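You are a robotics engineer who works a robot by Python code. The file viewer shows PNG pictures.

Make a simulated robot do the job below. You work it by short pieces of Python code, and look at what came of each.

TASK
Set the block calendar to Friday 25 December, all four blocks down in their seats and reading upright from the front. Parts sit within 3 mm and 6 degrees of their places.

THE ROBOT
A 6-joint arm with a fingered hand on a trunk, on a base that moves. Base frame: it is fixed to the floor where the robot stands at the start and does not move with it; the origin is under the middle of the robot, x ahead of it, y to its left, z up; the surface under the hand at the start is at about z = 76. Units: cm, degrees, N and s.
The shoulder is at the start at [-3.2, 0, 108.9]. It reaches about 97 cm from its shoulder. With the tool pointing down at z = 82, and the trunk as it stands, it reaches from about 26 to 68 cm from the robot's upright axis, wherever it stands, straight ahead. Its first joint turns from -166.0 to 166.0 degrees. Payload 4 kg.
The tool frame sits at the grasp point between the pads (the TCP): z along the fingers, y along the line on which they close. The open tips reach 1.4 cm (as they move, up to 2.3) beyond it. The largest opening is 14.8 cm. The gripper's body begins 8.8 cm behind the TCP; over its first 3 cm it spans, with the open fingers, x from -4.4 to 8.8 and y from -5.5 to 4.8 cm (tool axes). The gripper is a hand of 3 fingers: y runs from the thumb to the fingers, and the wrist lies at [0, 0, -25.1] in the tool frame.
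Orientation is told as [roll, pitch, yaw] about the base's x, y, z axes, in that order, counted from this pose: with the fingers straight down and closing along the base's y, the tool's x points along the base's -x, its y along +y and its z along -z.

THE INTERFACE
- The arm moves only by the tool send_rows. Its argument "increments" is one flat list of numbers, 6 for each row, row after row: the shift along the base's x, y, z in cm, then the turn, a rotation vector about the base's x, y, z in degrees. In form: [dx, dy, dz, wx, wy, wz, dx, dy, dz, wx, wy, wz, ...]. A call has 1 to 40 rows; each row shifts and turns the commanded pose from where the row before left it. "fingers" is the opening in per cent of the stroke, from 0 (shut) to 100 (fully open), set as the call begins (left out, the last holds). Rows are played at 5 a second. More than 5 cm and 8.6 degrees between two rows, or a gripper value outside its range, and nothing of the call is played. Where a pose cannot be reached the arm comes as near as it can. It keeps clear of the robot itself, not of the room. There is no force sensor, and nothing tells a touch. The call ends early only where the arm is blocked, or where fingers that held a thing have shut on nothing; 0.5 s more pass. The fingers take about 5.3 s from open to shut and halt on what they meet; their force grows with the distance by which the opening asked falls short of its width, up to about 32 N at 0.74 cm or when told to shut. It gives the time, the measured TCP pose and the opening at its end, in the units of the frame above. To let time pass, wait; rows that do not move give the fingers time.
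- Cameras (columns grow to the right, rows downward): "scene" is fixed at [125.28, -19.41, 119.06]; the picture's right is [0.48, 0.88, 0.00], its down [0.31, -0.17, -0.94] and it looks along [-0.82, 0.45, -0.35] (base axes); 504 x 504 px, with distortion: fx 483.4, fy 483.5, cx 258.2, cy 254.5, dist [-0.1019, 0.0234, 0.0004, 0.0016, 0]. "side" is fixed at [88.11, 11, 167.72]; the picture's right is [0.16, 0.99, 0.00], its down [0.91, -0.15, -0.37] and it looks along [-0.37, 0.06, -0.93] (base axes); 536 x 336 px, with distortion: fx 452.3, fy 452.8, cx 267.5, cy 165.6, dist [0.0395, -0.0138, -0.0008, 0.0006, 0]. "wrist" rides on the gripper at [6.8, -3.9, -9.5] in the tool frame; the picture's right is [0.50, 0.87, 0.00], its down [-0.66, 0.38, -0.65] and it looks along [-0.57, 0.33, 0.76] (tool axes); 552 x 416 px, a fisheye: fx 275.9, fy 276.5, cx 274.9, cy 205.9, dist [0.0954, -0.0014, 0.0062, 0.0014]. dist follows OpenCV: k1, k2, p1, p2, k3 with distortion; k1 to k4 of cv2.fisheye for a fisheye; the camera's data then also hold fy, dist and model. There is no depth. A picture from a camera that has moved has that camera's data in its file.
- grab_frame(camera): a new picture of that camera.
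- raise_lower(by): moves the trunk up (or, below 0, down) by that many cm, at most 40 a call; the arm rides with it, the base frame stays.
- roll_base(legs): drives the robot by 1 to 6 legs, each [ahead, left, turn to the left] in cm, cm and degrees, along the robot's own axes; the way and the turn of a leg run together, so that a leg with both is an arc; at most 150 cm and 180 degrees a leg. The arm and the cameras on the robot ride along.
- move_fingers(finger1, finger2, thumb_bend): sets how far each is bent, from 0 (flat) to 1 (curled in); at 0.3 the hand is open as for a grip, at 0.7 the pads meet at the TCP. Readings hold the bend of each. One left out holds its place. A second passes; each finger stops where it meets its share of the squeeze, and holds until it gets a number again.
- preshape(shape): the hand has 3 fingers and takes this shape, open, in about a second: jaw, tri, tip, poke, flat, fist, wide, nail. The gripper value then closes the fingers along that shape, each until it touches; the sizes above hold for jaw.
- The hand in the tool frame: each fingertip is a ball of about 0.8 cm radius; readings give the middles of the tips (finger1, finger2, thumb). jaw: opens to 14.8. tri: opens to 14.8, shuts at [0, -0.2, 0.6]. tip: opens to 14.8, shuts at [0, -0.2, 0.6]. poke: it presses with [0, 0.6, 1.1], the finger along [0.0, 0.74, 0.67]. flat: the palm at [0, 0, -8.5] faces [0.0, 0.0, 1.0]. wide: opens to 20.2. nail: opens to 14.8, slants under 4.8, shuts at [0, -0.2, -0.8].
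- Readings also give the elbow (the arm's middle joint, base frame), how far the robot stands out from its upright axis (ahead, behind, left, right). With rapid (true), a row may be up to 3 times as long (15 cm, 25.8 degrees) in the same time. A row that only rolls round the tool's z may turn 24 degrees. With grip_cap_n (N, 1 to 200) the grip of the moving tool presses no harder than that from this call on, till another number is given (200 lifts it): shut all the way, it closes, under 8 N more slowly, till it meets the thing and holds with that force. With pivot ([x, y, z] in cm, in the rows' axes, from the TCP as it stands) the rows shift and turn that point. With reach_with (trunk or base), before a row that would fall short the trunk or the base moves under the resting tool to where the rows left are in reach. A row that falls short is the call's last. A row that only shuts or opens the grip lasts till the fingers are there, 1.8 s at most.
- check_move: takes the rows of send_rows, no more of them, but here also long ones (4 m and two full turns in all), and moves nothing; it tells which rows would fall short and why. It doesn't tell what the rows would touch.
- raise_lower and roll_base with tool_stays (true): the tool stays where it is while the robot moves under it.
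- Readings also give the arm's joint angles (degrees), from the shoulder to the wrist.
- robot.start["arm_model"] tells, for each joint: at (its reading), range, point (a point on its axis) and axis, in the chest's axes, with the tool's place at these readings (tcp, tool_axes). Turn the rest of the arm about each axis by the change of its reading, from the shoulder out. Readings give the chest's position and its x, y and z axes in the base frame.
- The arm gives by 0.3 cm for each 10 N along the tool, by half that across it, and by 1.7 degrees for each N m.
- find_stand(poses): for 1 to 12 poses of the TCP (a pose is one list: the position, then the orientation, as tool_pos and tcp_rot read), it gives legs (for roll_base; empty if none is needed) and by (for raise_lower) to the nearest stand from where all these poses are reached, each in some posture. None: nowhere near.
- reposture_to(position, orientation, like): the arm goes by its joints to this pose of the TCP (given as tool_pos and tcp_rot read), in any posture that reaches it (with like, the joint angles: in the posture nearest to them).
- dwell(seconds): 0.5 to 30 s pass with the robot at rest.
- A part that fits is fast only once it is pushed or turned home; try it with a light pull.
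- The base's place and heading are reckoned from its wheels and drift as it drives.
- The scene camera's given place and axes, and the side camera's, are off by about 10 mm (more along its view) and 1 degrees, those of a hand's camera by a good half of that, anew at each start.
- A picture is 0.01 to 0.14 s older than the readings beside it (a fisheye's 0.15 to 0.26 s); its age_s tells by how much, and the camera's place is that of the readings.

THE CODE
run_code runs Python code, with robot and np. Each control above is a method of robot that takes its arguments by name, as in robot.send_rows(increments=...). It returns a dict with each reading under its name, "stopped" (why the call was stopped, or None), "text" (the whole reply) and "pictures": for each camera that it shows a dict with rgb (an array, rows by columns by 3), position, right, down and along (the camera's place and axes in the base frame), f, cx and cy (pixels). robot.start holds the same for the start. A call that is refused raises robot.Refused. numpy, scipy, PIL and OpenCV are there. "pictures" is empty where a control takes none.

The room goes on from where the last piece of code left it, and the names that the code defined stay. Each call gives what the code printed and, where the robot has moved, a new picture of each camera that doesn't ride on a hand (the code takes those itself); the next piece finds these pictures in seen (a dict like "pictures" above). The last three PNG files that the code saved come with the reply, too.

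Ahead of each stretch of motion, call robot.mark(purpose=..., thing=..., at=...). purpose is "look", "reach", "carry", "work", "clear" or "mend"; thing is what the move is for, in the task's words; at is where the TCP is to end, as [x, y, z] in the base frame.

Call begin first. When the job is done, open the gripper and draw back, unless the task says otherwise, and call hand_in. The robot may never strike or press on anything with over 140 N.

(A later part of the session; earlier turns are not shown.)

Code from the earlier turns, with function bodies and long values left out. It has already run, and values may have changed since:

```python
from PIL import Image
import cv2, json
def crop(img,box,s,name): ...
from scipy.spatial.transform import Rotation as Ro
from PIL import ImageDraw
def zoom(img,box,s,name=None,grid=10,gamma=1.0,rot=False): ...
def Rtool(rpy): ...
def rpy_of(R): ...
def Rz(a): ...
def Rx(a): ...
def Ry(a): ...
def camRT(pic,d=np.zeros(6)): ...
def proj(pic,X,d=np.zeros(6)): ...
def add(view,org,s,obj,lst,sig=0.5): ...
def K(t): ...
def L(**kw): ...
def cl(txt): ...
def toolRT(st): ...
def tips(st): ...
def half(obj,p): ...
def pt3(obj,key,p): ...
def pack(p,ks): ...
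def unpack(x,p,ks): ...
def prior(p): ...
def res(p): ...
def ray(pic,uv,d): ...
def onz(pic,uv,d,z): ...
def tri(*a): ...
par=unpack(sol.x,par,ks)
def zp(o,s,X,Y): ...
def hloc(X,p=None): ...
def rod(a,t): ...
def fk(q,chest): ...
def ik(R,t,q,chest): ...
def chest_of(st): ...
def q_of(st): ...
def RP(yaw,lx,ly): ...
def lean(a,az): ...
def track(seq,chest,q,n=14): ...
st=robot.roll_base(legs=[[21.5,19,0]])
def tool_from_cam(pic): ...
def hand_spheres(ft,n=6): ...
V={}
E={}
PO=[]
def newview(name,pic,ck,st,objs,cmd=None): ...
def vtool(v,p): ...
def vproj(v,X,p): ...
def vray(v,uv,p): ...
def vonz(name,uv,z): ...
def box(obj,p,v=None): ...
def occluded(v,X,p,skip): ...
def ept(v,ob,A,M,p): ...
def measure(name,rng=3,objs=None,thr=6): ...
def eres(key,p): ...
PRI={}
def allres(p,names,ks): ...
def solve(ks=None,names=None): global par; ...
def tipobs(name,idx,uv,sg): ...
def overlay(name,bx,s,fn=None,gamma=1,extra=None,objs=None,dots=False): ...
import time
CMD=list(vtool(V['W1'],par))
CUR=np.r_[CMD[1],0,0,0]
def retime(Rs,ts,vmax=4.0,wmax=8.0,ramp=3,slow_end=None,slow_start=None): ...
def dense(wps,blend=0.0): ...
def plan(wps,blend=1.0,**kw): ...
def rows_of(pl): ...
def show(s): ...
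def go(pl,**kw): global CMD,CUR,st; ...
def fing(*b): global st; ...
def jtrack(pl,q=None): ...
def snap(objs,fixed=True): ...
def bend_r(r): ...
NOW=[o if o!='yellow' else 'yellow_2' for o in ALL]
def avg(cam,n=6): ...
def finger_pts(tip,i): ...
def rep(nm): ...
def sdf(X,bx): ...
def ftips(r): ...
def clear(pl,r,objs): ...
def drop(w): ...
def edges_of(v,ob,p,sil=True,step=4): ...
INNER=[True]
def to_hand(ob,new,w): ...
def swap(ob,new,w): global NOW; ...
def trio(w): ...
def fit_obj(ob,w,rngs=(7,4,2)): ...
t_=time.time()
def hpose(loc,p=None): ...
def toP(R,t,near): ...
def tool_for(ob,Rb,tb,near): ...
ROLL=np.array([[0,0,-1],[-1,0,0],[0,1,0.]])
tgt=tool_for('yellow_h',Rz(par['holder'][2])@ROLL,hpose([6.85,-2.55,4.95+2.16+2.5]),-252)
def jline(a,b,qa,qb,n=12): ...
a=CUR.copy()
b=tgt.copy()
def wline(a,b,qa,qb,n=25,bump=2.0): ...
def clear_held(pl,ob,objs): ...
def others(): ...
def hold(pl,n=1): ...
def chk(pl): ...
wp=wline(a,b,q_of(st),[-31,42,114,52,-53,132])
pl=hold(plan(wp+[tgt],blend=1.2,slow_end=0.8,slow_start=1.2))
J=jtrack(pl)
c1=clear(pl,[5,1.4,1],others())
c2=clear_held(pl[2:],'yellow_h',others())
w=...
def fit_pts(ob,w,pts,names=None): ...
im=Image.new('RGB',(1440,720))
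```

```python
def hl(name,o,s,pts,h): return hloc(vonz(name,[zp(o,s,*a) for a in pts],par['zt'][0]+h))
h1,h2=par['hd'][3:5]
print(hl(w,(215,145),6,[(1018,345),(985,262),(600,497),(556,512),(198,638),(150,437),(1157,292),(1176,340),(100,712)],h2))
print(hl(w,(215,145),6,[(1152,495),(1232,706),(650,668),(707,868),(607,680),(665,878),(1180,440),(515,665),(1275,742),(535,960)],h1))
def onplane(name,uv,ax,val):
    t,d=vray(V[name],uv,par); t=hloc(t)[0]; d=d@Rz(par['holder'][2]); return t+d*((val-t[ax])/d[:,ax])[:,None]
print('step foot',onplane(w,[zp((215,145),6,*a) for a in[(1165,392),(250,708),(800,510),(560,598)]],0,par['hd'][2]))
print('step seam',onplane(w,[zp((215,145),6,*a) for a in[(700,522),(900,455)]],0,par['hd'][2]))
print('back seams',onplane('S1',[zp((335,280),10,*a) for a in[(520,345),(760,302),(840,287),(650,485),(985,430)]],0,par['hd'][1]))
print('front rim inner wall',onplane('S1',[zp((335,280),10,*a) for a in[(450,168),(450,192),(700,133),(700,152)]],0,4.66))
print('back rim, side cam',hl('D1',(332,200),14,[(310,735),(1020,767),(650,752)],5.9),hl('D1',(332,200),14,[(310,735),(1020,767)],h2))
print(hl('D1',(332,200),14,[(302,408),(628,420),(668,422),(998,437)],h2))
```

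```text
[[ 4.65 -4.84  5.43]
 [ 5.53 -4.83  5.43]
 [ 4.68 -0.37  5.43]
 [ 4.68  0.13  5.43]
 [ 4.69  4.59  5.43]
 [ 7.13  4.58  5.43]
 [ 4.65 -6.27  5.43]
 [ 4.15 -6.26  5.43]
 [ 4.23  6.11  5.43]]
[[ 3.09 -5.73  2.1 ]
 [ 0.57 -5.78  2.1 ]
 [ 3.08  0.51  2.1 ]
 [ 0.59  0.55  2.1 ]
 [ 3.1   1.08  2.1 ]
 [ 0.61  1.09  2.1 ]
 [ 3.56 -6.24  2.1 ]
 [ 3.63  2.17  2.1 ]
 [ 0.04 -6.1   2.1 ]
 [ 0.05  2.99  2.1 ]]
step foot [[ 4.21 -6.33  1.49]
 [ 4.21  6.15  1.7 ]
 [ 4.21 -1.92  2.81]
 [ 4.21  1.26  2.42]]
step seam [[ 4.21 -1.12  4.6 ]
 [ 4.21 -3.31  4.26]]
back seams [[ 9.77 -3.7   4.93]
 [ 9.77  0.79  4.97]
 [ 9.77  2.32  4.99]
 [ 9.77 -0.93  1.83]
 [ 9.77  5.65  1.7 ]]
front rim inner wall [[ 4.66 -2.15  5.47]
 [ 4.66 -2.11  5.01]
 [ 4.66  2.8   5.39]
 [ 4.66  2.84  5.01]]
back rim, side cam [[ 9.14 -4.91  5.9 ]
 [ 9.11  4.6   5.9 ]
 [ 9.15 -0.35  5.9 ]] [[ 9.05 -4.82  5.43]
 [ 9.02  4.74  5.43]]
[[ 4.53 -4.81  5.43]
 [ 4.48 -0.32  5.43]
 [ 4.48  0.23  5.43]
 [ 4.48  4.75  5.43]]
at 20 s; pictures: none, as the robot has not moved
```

```python
def rect(name,h,xr=(-0.5,10.5),yr=(-7,7),s=100,gamma=0.55,lines=True):
    xs=np.arange(xr[1],xr[0],-1/s); ys=np.arange(yr[1],yr[0],-1/s); X,Y=np.meshgrid(xs,ys,indexing='ij'); q=par['holder']
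    Pw=np.c_[X.ravel(),Y.ravel(),np.full(X.size,h)]@Rz(q[2]).T+[q[0],q[1],par['zt'][0]]; uv=vproj(V[name],Pw,par).astype(np.float32).reshape(*X.shape,2)
    a=cv2.remap(V[name]['pic']['rgb'],uv[...,0],uv[...,1],cv2.INTER_CUBIC); im=Image.fromarray((255*(a/255.)**gamma).astype(np.uint8)); d=ImageDraw.Draw(im)
    for x in np.arange(np.ceil(xr[0]),xr[1],1):
        d.text((2,(xr[1]-x)*s-5),'%d'%x,fill=(255,0,0))
        for y in np.arange(np.ceil(yr[0]),yr[1],1):
            px,py=(yr[1]-y)*s,(xr[1]-x)*s; d.line([px-4,py,px+4,py],fill=(0,255,255)); d.line([px,py-4,px,py+4],fill=(0,255,255)); d.text((px-4,2),'%d'%y,fill=(255,0,0))
    return im
rect(w,h2,(3.5,8.5)).save('a.png'); rect(w,h1,(-0.5,4.5)).save('b.png')
im=Image.new('RGB',(1400,1400)); im.paste(rect('W1',h2,(3.5,10.5)),(0,0)); im.paste(rect('D1',h2,(3.5,10.5)),(0,700)); im.save('c.png')
```

```text
at 20 s; pictures: a.png, b.png, c.png
```

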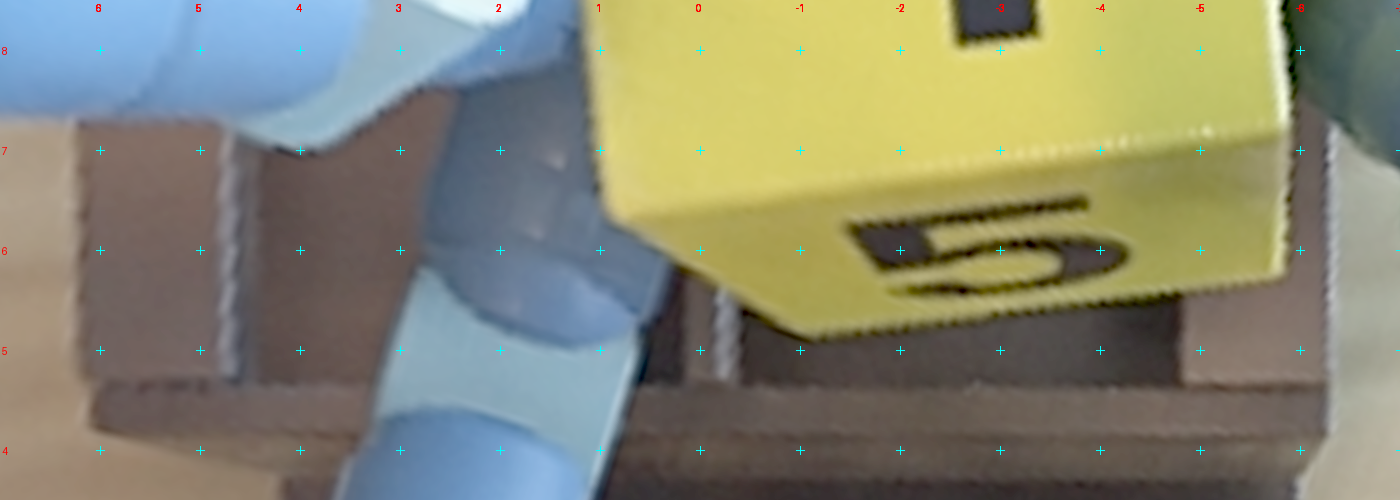

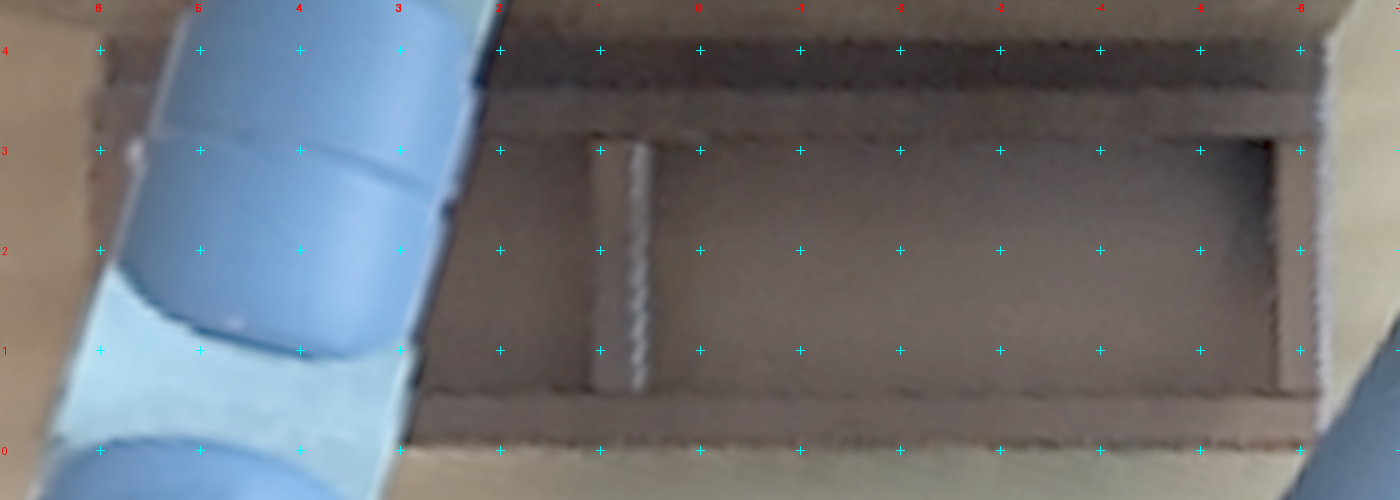

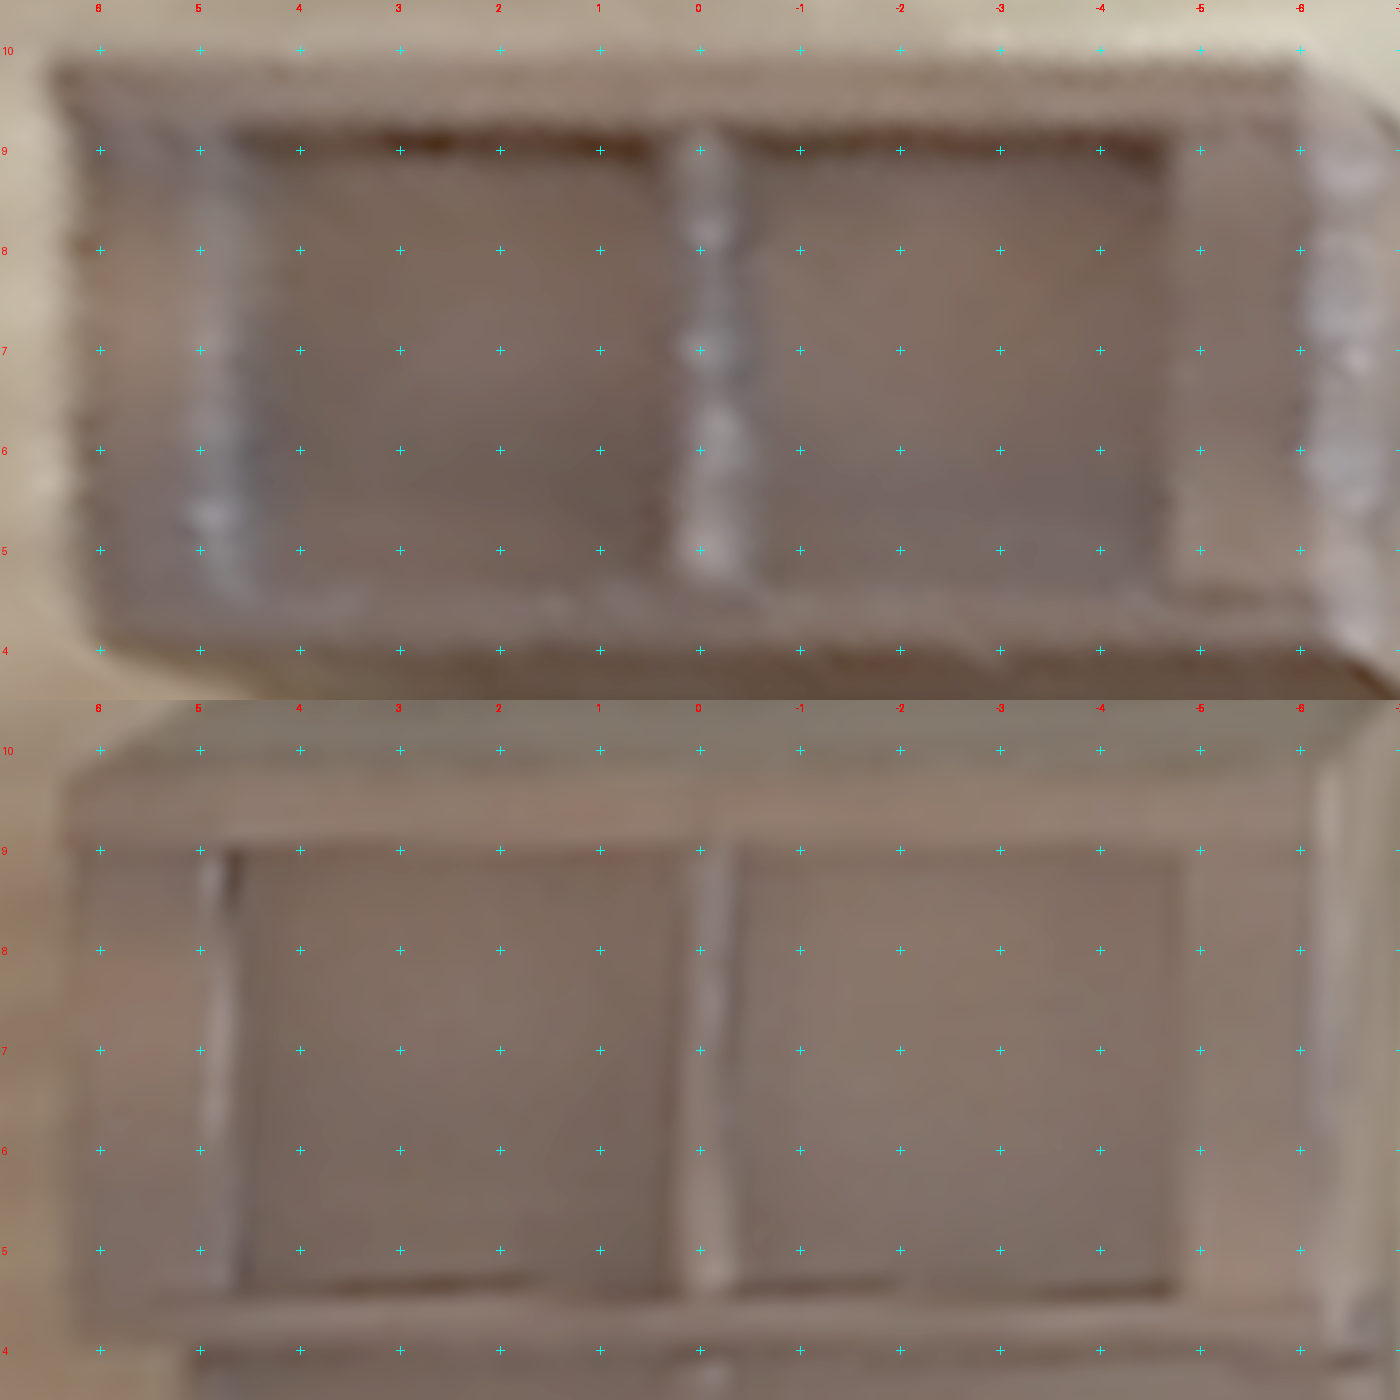

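```python
def Hrot(): return Rz(par['holder'][2])
def rel(ob,w,Rl):
    R,t,h=box(ob,par,V[w]); l=hloc(t)[0]; a=np.degrees(Ro.from_matrix(Hrot().T@R@Rl.T).as_rotvec()); hz=abs(Rl@h)[2]
    print(ob,'centre',l,'bottom centre',l-Hrot().T@R@Rl.T@[0,0,hz],'rot',a); return l,a
HN=[2]
def relook(base,Rl,objs=('hA','hB'),rngs=(5,3,2)):
    global w
    w=snap(NOW); HN[0]+=1; old=[o for o in NOW if o.startswith(base)][0]; ob=base+'_h%d'%HN[0]; to_hand(old,ob,w)
    for r in(4,2): measure(w,r,[o for o in others() if o not in('board','hC')]); solve(['d'+w],[w])
    fit_obj(ob,w,rngs); solve(['d'+w,ob],trio(w)); print('d',par['d'+w]); rep(w); rel(ob,w,Rl); return ob
tgt=tool_for('yellow_h2',Hrot()@ROLL,hpose([6.88,-2.57,6.25+2.16]),CUR[3]); print(tgt,CUR)
pl=hold(plan([tgt],vmax=0.8,ramp=2),2)
go(pl); ob=relook('yellow',ROLL)
overlay(w,(210,60,440,320),4,'a.png',dots=True,gamma=0.7); rect(w,h2,(3.5,8.5)).save('b.png')
im=Image.new('RGB',(1440,720)); im.paste(overlay('S'+w[1:],(330,235,450,355),6,gamma=.7),(0,0)); im.paste(overlay('D'+w[1:],(330,185,420,275),8,gamma=.7),(720,0)); im.save('c.png')
```

```text
[  72.91   35.14   85.56 -259.02  -51.77   12.43] [  72.73   34.69   86.68 -250.53  -54.08    9.14]
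{'t': 21.1, 'tool_pos': [72.89, 34.97, 85.44], 'tcp_rot': [-50.6, 19.5, 92.0], 'finger_gap': 4.1, 'bend': [0.46, 0.68, 0.7], 'fingertips': [[4.69, 2.41, 0.64], [-0.83, 0.46, 0.72], [0.03, -0.61, 0.58]], 'joint angles': [-31.9, 40.6, 0.0, 109.3, 62.6, -43.7, 127.7], 'chest position': [10.62, 14.29, 109.38], 'stopped': None}
rows 5 err [-0.02 -0.17 -0.12] [-0.11  0.02  0.25]
yellow_h3 [73.03 32.31 84.44] [  90.13   -0.04 -102.15] par [   2.13    1.37    1.18 -140.35  -29.91    8.65] sd [0.01 0.01 0.02 0.18 0.36 0.33]
d [ 0.03 -0.04  0.05 -0.05 -0.02 -0.03]
W8 {'blue': '17 0.10/0.11', 'hA': '11 -0.16/0.18', 'hB': '12 0.00/0.07', 'yellow_h3': '77 -0.01/0.15'}
yellow_h3 centre [ 6.9  -2.8   8.33] bottom centre [ 6.9  -2.8   6.17] rot [-0.09 -0.14 -0.04]
at 21 s; pictures: scene, side, a.png, b.png, c.png
```

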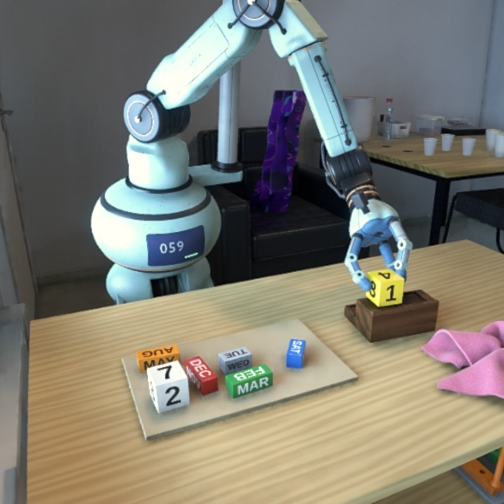

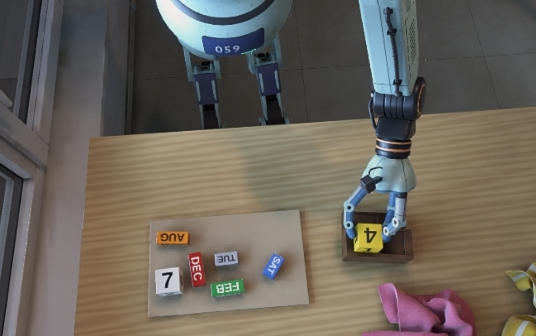

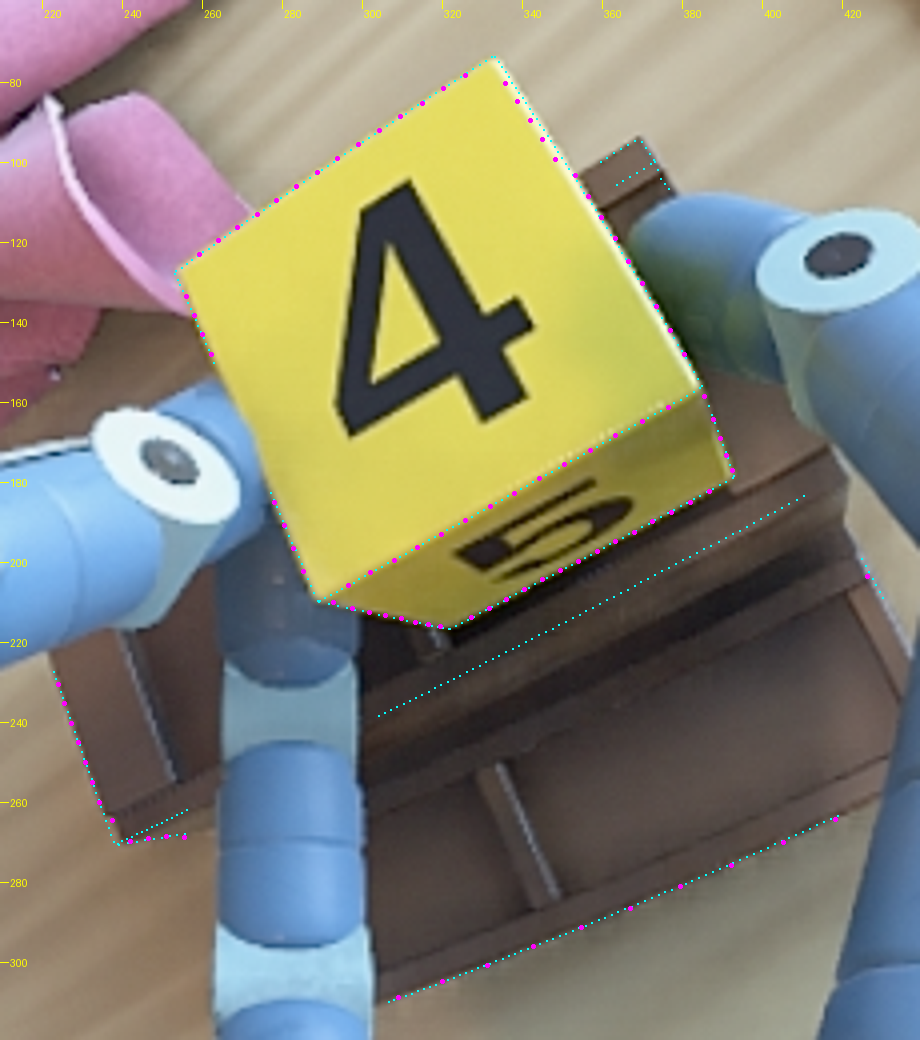

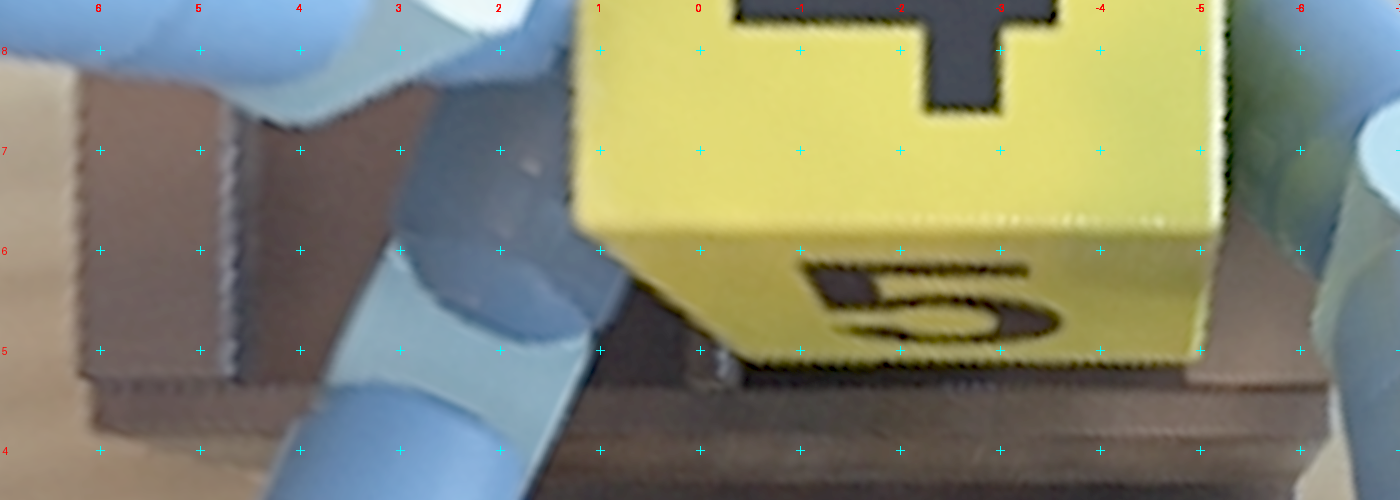

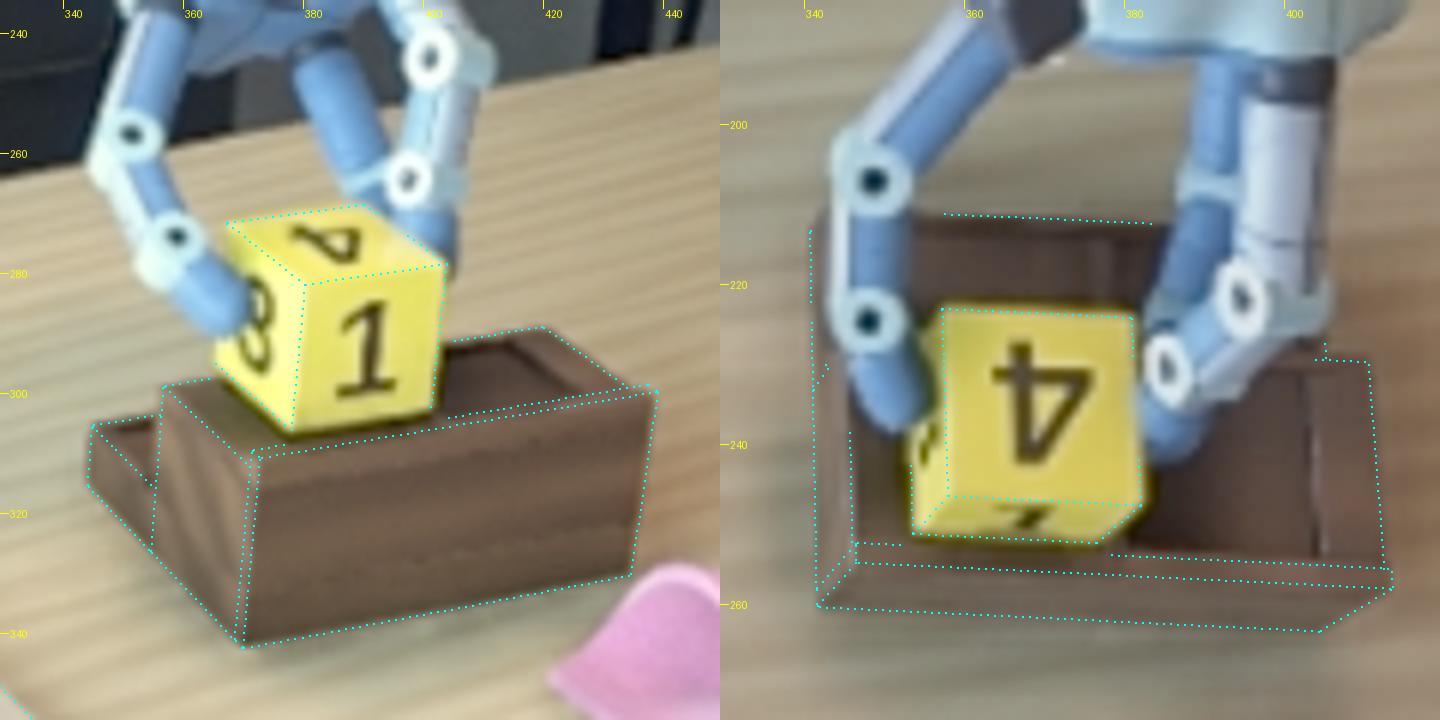

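```python
im=Image.new('RGB',(1400,700)); im.paste(rect(w,h2,(7.5,11),(-7.5,-4),200),(0,0)); im.paste(zoom(V[w]['pic']['rgb'],(345,80,395,130),14,gamma=.6),(700,0)); im.save('a.png')
print(hloc(vray(V[w],[(0,0)],par)[0]))
```

```text
[[ 1.75 -4.42 20.69]]
at 21 s; pictures: a.png
```

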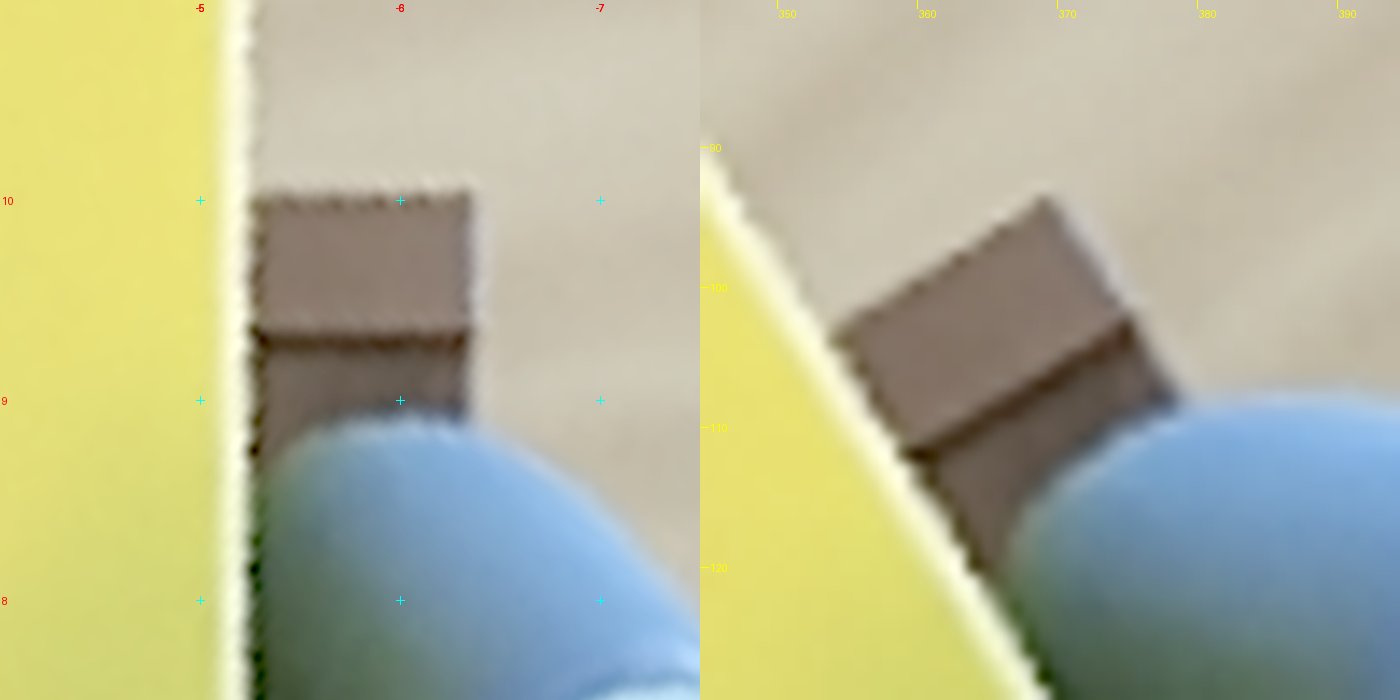

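```python
def shifted(d,base=None):
    v=(CUR if base is None else base).copy(); v[:3]+=Hrot()@np.array(d,float); return v
go(hold(np.array([shifted([0.03,0.15,-0.2]),shifted([0.04,0.24,-0.42])]),2))
ob=relook('yellow',ROLL,rngs=(3,2)); l,a=rel(ob,w,ROLL)
if abs(l[0]-6.95)<0.09 and abs(l[1]+2.57)<0.09:
    d=np.array([6.95,-2.57,4.98+2.16])-l
    go(hold(np.array([shifted(d*[1,1,s]) for s in(.25,.55,.85,1)]),2))
    ob=relook('yellow',ROLL,rngs=(4,2))
overlay(w,(210,60,440,320),4,'a.png',gamma=0.7); rect(w,h2,(3.5,8.5)).save('b.png')
def fixedviews(w,fn='c.png'):
    im=Image.new('RGB',(1440,720)); im.paste(overlay('S'+w[1:],(330,235,450,355),6,gamma=.7),(0,0)); im.paste(overlay('D'+w[1:],(330,185,420,275),8,gamma=.7),(720,0)); im.save(fn)
fixedviews(w)
```

```text
{'t': 22.0, 'tool_pos': [73.07, 35.16, 85.15], 'tcp_rot': [-50.6, 19.5, 92.0], 'finger_gap': 4.1, 'bend': [0.46, 0.68, 0.7], 'fingertips': [[4.69, 2.41, 0.64], [-0.83, 0.46, 0.72], [0.03, -0.61, 0.58]], 'joint angles': [-32.0, 41.2, 0.0, 108.7, 62.7, -43.7, 127.6], 'chest position': [10.61, 14.29, 109.38], 'stopped': None}
rows 4 err [ 0.07 -0.21  0.01] [-0.11  0.02  0.25]
yellow_h4 [73.17 32.56 84.11] [  90.12   -0.01 -102.05] par [   2.13    1.37    1.18 -140.33  -30.      8.61] sd [0.01 0.01 0.02 0.18 0.36 0.33]
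d [ 0.01  0.02  0.   -0.05 -0.02 -0.03]
W9 {'blue': '12 0.01/0.10', 'hA': '9 -0.12/0.17', 'hB': '11 -0.10/0.14', 'yellow_h4': '77 -0.05/0.15'}
yellow_h4 centre [ 6.99 -2.53  8.  ] bottom centre [ 6.99 -2.53  5.84] rot [-0.02 -0.13  0.07]
yellow_h4 centre [ 6.99 -2.53  8.  ] bottom centre [ 6.99 -2.53  5.84] rot [-0.02 -0.13  0.07]
{'t': 23.3, 'tool_pos': [72.74, 35.27, 84.36], 'tcp_rot': [-50.7, 19.4, 91.9], 'finger_gap': 4.07, 'bend': [0.46, 0.68, 0.71], 'fingertips': [[4.69, 2.27, 0.67], [-0.83, 0.46, 0.72], [-0.05, -0.69, 0.49]], 'joint angles': [-32.2, 42.2, 0.0, 108.6, 62.2, -44.3, 128.6], 'chest position': [10.58, 14.29, 109.38], 'stopped': None}
rows 6 err [-0.22 -0.06  0.08] [-0.01 -0.07  0.18]
yellow_h5 [73.06 32.67 83.64] [  99.01    0.81 -102.16] par [   2.21    1.12    1.13 -131.49  -29.68   10.15] sd [0.02 0.02 0.03 0.96 0.71 0.66]
d [ 0.1   0.08  0.05 -0.3  -0.03 -0.04]
W10 {'blue': '12 -0.06/0.06', 'hA': '9 -0.22/0.22', 'hB': '17 -0.05/0.18', 'yellow_h5': '42 0.02/0.09'}
yellow_h5 centre [ 6.86 -2.46  7.53] bottom centre [ 7.19 -2.42  5.4 ] rot [ 0.91 -8.96 -0.04]
at 23 s; pictures: scene, side, a.png, b.png, c.png
```

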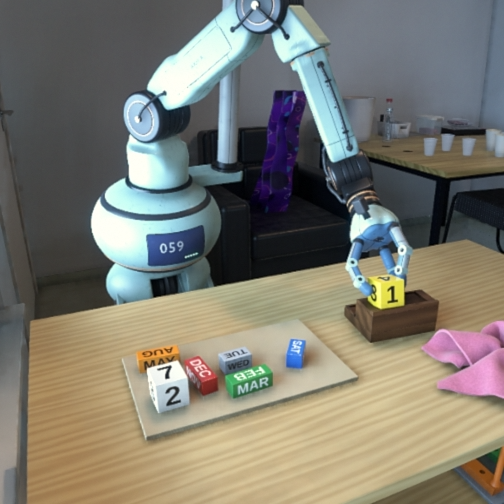

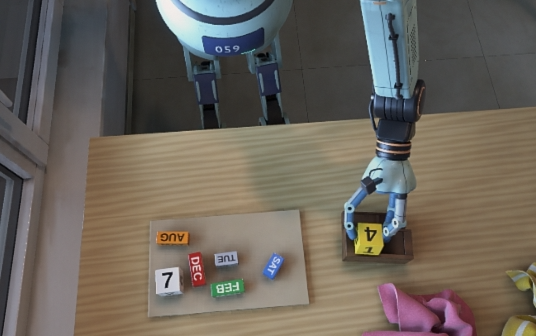

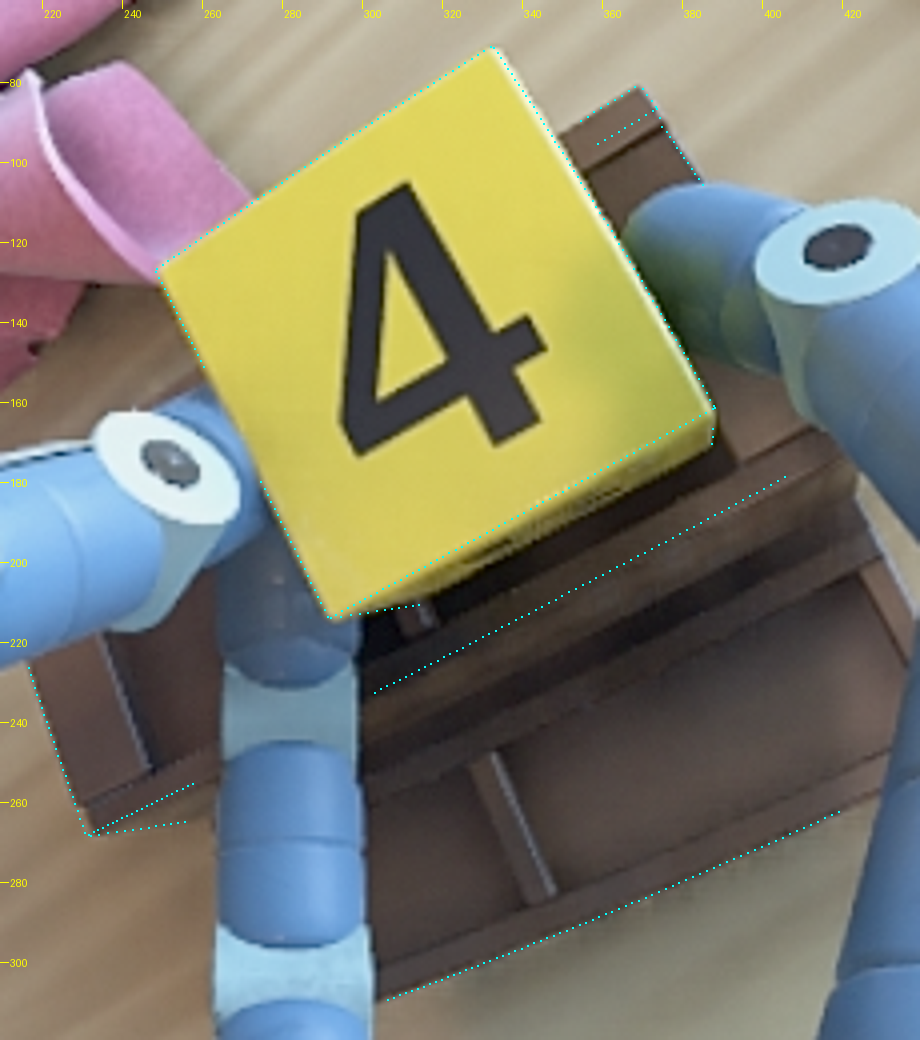

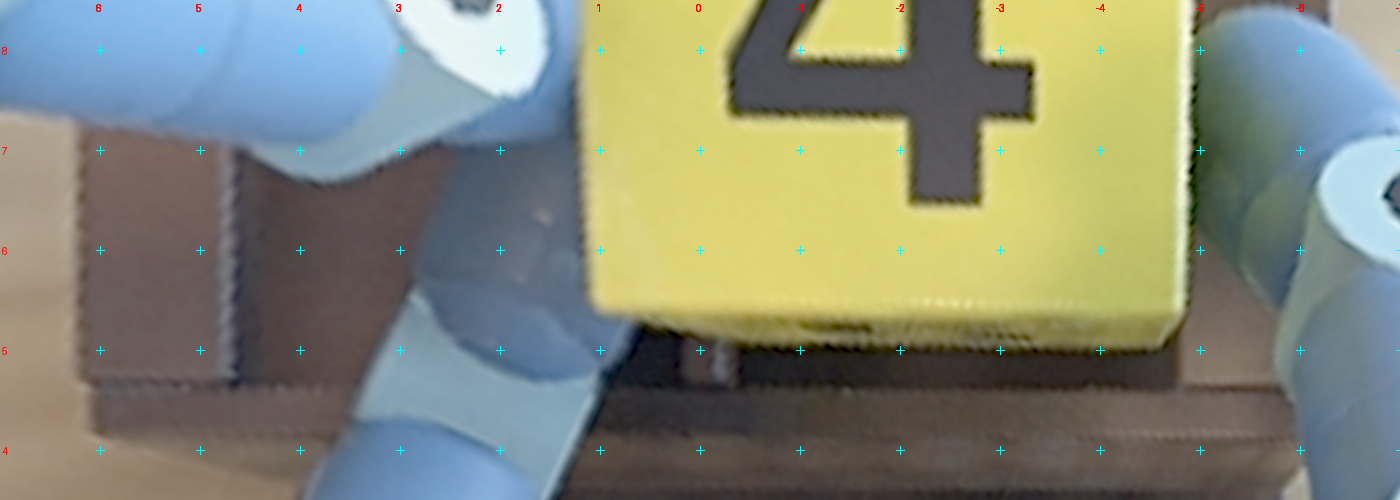

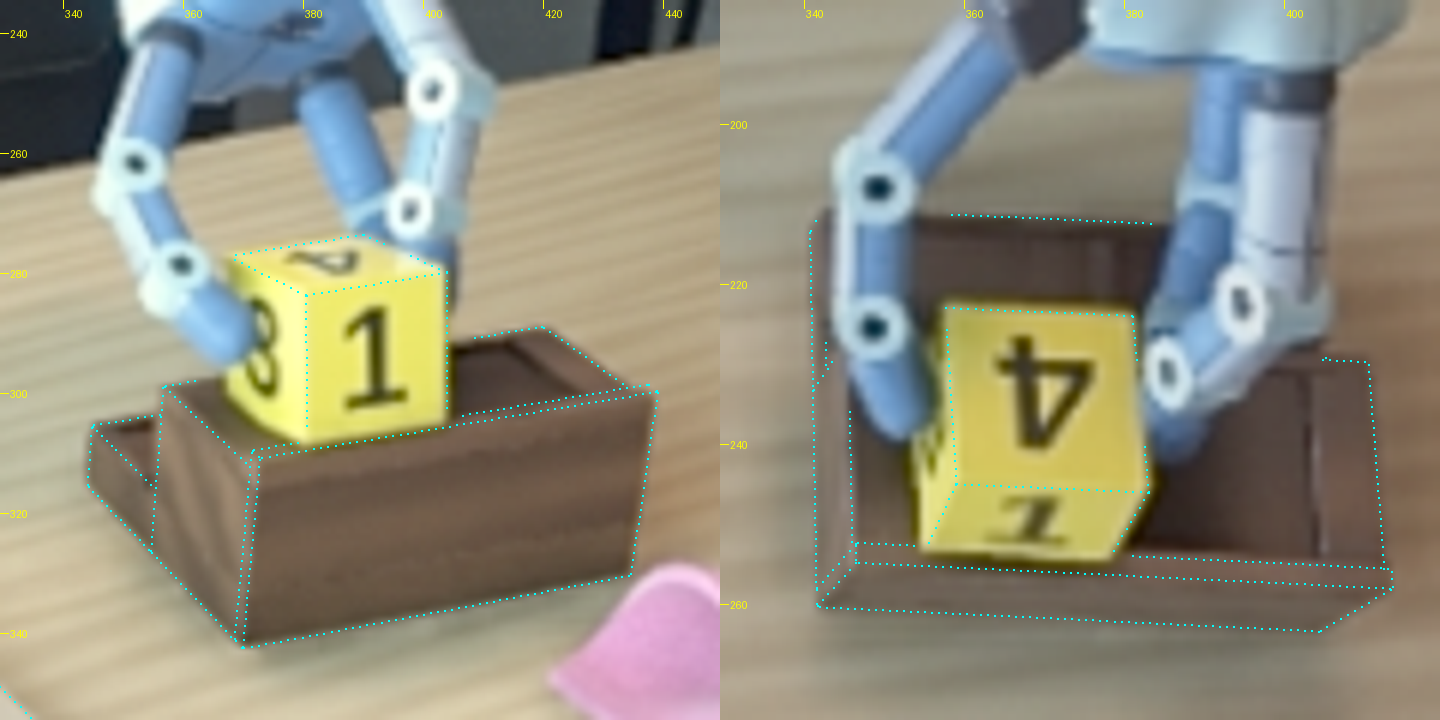

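```python
print(vtool(V[w],par)[1]-CMD[1])
robot.mark(purpose='mend',thing='yellow number block (5)',at=[float(x) for x in shifted([-0.1,-0.1,-0.4])[:3]])
go(hold(np.array([shifted([-0.12,-0.03,0.15]),shifted([-0.33,-0.06,0.2])]),2))
ob=relook('yellow',ROLL,rngs=(5,3,2))
def corners(ob,w):
    R,t,h=box(ob,par,V[w]); C=hloc(np.array([[x,y,z] for x in(-1,1) for y in(-1,1) for z in(-1,1)])*h@R.T+t); C=C[np.argsort(C[:,2])[:4]]; return C[np.argsort(C[:,0])]
print(corners(ob,w),vtool(V[w],par)[1]-CMD[1])
overlay(w,(210,60,440,320),4,'a.png',gamma=0.7,dots=True); fixedviews(w)
```

```text
[-0.15 -0.07  0.11]
{'t': 24.2, 'tool_pos': [72.48, 35.24, 84.38], 'tcp_rot': [-50.6, 19.5, 92.0], 'finger_gap': 4.07, 'bend': [0.46, 0.68, 0.71], 'fingertips': [[4.69, 2.27, 0.67], [-0.83, 0.46, 0.72], [-0.05, -0.69, 0.49]], 'joint angles': [-32.3, 41.9, 0.0, 109.2, 62.0, -44.4, 128.9], 'chest position': [10.61, 14.29, 109.38], 'stopped': None}
rows 4 err [-0.14 -0.1  -0.1 ] [-0.11  0.02  0.25]
yellow_h6 [72.86 32.59 83.67] [ 100.5     0.28 -102.43] par [   2.26    1.09    1.14 -130.06  -28.83   11.06] sd [0.02 0.01 0.02 0.65 0.72 0.51]
d [ 0.09 -0.01  0.02 -0.26 -0.03 -0.05]
W11 {'blue': '13 -0.03/0.10', 'hA': '9 -0.08/0.09', 'hB': '15 -0.07/0.15', 'yellow_h6': '40 0.02/0.07'}
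yellow_h6 centre [ 6.69 -2.58  7.57] bottom centre [ 7.08 -2.56  5.44] rot [  0.43 -10.49  -0.27]
[[ 4.95 -4.71  5.03]
 [ 4.97 -0.39  5.07]
 [ 9.2  -4.73  5.82]
 [ 9.21 -0.41  5.85]] [-0.04 -0.12 -0.08]
at 24 s; pictures: scene, side, a.png, c.png
```

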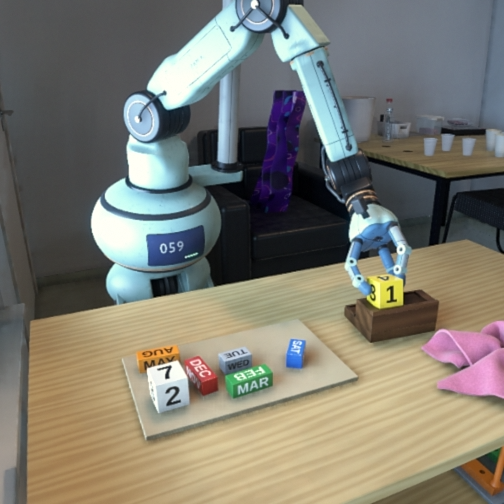

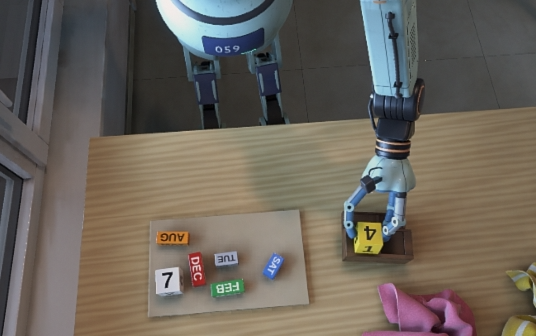

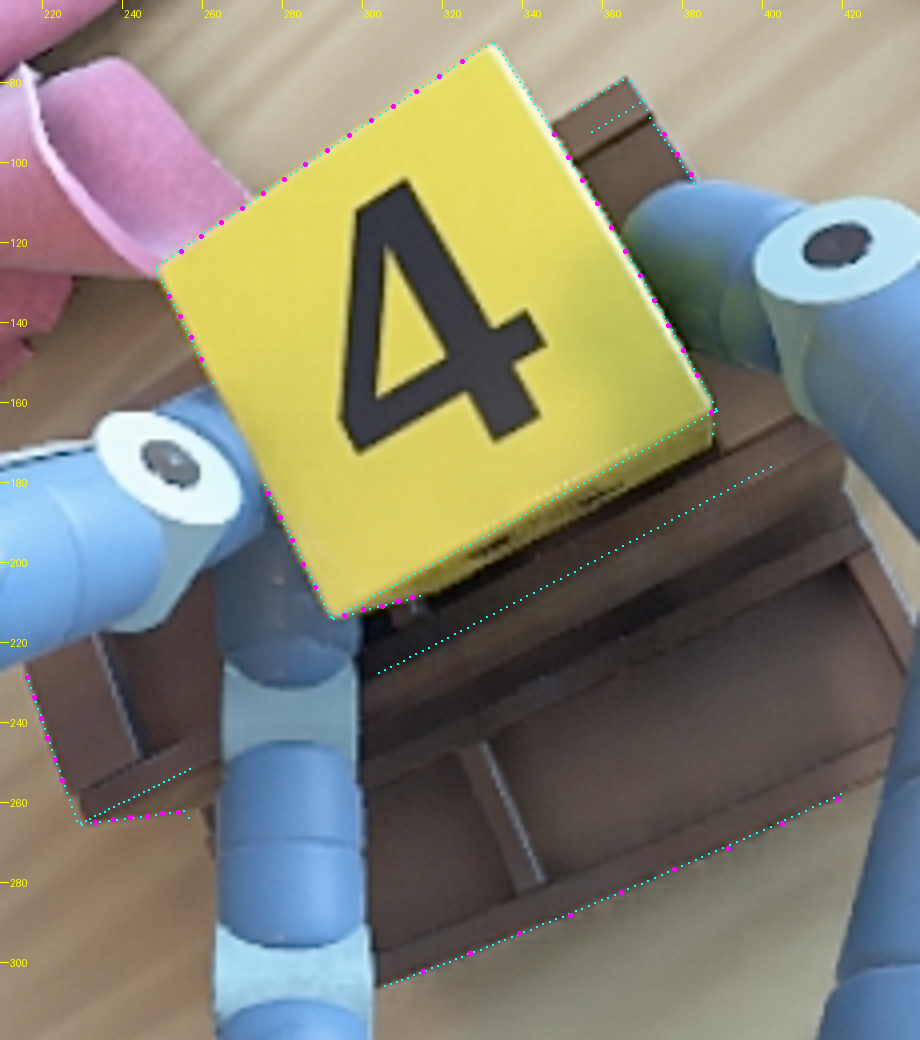

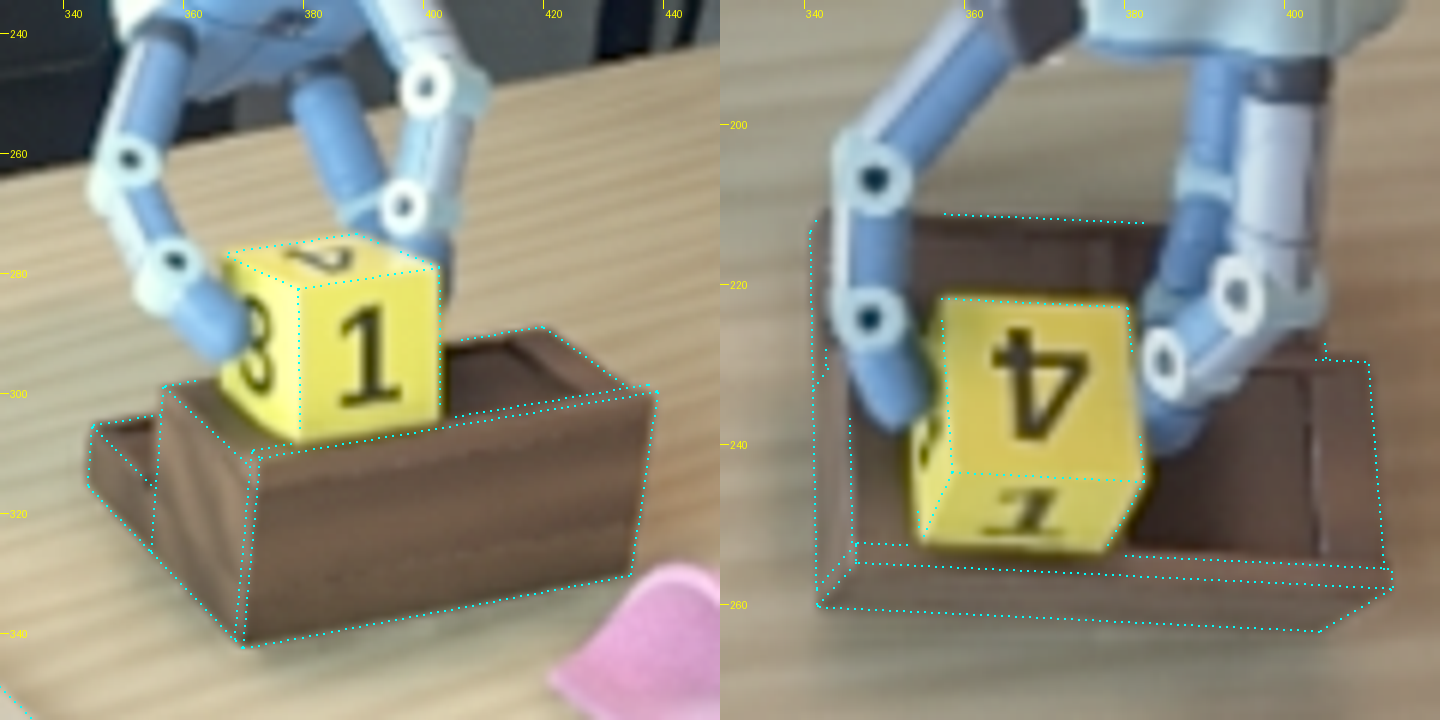

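```python
import inspect
def occluded(v,X,p,skip):
    o=vray(v,[(200,200)],p)[0]; d=X-o; L=np.linalg.norm(d,axis=1); d=d/L[:,None]; m=np.zeros(len(X),bool)
    bxs=[]
    for ob in v['objs']:
        if ob==skip or ob=='board' or (ob[0]=='h' and skip[0]!='h'): continue
        R,t,h=box(ob,p,v); same=(ob[0]=='h' and skip[0]=='h'); bxs.append((R,t,h+(-0.03 if same else 0.25)))
        if same: m|=(np.abs((X-t)@R)<h+0.05).all(1)&(ob>skip)
    if skip[0]!='h': bxs+=hboxes(0.0,-0.15)
    for R,t,h in bxs:
        ol=(o-t)@R; dl=d@R+1e-9; t1=(-h-ol)/dl; t2=(h-ol)/dl; tn=np.minimum(t1,t2).max(1); tf=np.maximum(t1,t2).min(1); m|=(tn<tf)&(tn<L)&(tf>0)
    R,t=vtool(v,p); S=hand_spheres(v['st']['fingertips'])@R.T+t; rad=np.full(len(S),1.1)
    if v['ck']!='cw': S=np.r_[S,np.array([[0,0,-11],[0,0,-16],[0,0,-22],[0,0,-27],[6.8,-3.9,-10.5]])@R.T+t]; rad=np.r_[rad+.3,6,5,6,7,2.5]
    s=(S-o)@d.T; dist2=((S-o)**2).sum(1)[:,None]-s**2
    return m|((dist2<rad[:,None]**2)&(s<L+0.5)&(s>0)).any(0)
def hboxes(grow=0,df=0):
    Wh=6.27; B=[(0,9.8,-Wh,Wh,1.68+df),(4.17,9.8,-Wh,Wh,4.98+df),(0.05,.57,-Wh,Wh,2.1),(3.13,3.63,-Wh,Wh,2.1),(0,3.6,-Wh,-5.77,2.1),(0,3.6,5.7,Wh,2.1),(0,3.6,.58,1.08,2.1),
       (4.17,4.65,-Wh,Wh,5.43),(9.2,9.8,-Wh,Wh,5.72),(4.17,9.8,-Wh,-4.82,5.43),(4.17,9.8,4.72,Wh,5.43),(4.17,9.8,-.3,.2,5.43)]
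    return [(Hrot(),hpose([(a+b)/2,(c+d)/2,z/2]),np.array([b-a,d-c,z])/2+grow) for a,b,c,d,z in B]
def edges_of(v,ob,p,sil=True,step=4):
    R,t,h=box(ob,p,v); o=(vray(v,[(200,200)],p)[0]-t)@R; A=[];M=[];Ax=[]; inner=('_h' in ob or '_f' in ob) and INNER[0]
    for k in range(3):
        i,j=(k+1)%3,(k+2)%3
        for si in(-1,1):
            for sj in(-1,1):
                nv=int(o[i]*si>h[i])+int(o[j]*sj>h[j])
                if nv==0 or (sil and nv==2 and not inner): continue
                a=np.zeros(3);a[i]=si;a[j]=sj; e=np.eye(3)[k]; m=np.cross(e,a*h-o); m/=np.linalg.norm(m); m*=np.sign(m@a)
                if nv==2:
                    if sil and min(abs(m[i]),abs(m[j]))<(0.07 if v['ck']=='cw' and h[2]>2 else 0.2): continue
                    m=a/2**.5
                uv=vproj(v,np.array([(a-e)*h,(a+e)*h])@R.T+t,p); n=int(np.clip(np.linalg.norm(uv[1]-uv[0])/step,2,14 if sil else 400)); lim=1-0.35/h[k] if sil else 1
                if lim<0.2: continue
                for s in np.linspace(-lim,lim,n): A.append(a+e*s);M.append(m);Ax.append(e)
    return np.array(A),np.array(M),np.array(Ax)
fit_obj(ob,w,(2,2)); rel(ob,w,ROLL); print(corners(ob,w))
t_=time.time(); solve(); print(time.time()-t_)
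for k in ['cw','cs','cd','zt','zb','dims','holder','hd','rho']: print(k,par[k])
rel(ob,w,ROLL); print(corners(ob,w)); print(corners('yellow_h4','W9'))
overlay(w,(210,60,440,320),4,'a.png',gamma=0.7,dots=True); rect(w,h2,(3.5,10.5)).save('b.png')
```

```text
yellow_h6 [72.85 32.57 83.69] [ 100.4     0.19 -102.38] par [   2.26    1.1     1.13 -130.21  -28.66   11.04] sd [0.01 0.01 0.02 0.2  0.49 0.33]
yellow_h6 centre [ 6.68 -2.58  7.57] bottom centre [ 7.07 -2.58  5.45] rot [  0.16 -10.4   -0.27]
[[ 4.93 -4.73  5.05]
 [ 4.95 -0.41  5.07]
 [ 9.18 -4.75  5.83]
 [ 9.2  -0.43  5.85]]
6.077450752258301
cw [-0.34  0.59 -0.56  0.16  0.2   0.1 ]
cs [ 0.21  0.96 -0.93 -0.78 -0.4   0.53]
cd [-0.31  0.19 -0.02 -0.36  0.29  0.11]
zt [76.1]
zb [76.94]
dims [4.33 2.33 6.08 4.31]
holder [ 66.82  36.53 -12.28]
hd [12.6   9.8   4.21  2.06  5.43  5.93]
rho [0.03 0.09]
yellow_h6 centre [ 6.72 -2.59  7.57] bottom centre [ 7.11 -2.58  5.45] rot [  0.3  -10.36  -0.04]
[[ 4.98 -4.74  5.04]
 [ 4.98 -0.41  5.07]
 [ 9.23 -4.75  5.82]
 [ 9.23 -0.42  5.85]]
[[ 4.85 -0.35  5.82]
 [ 4.87 -4.68  5.82]
 [ 9.18 -0.34  5.83]
 [ 9.2  -4.66  5.83]]
at 24 s; pictures: a.png, b.png
```

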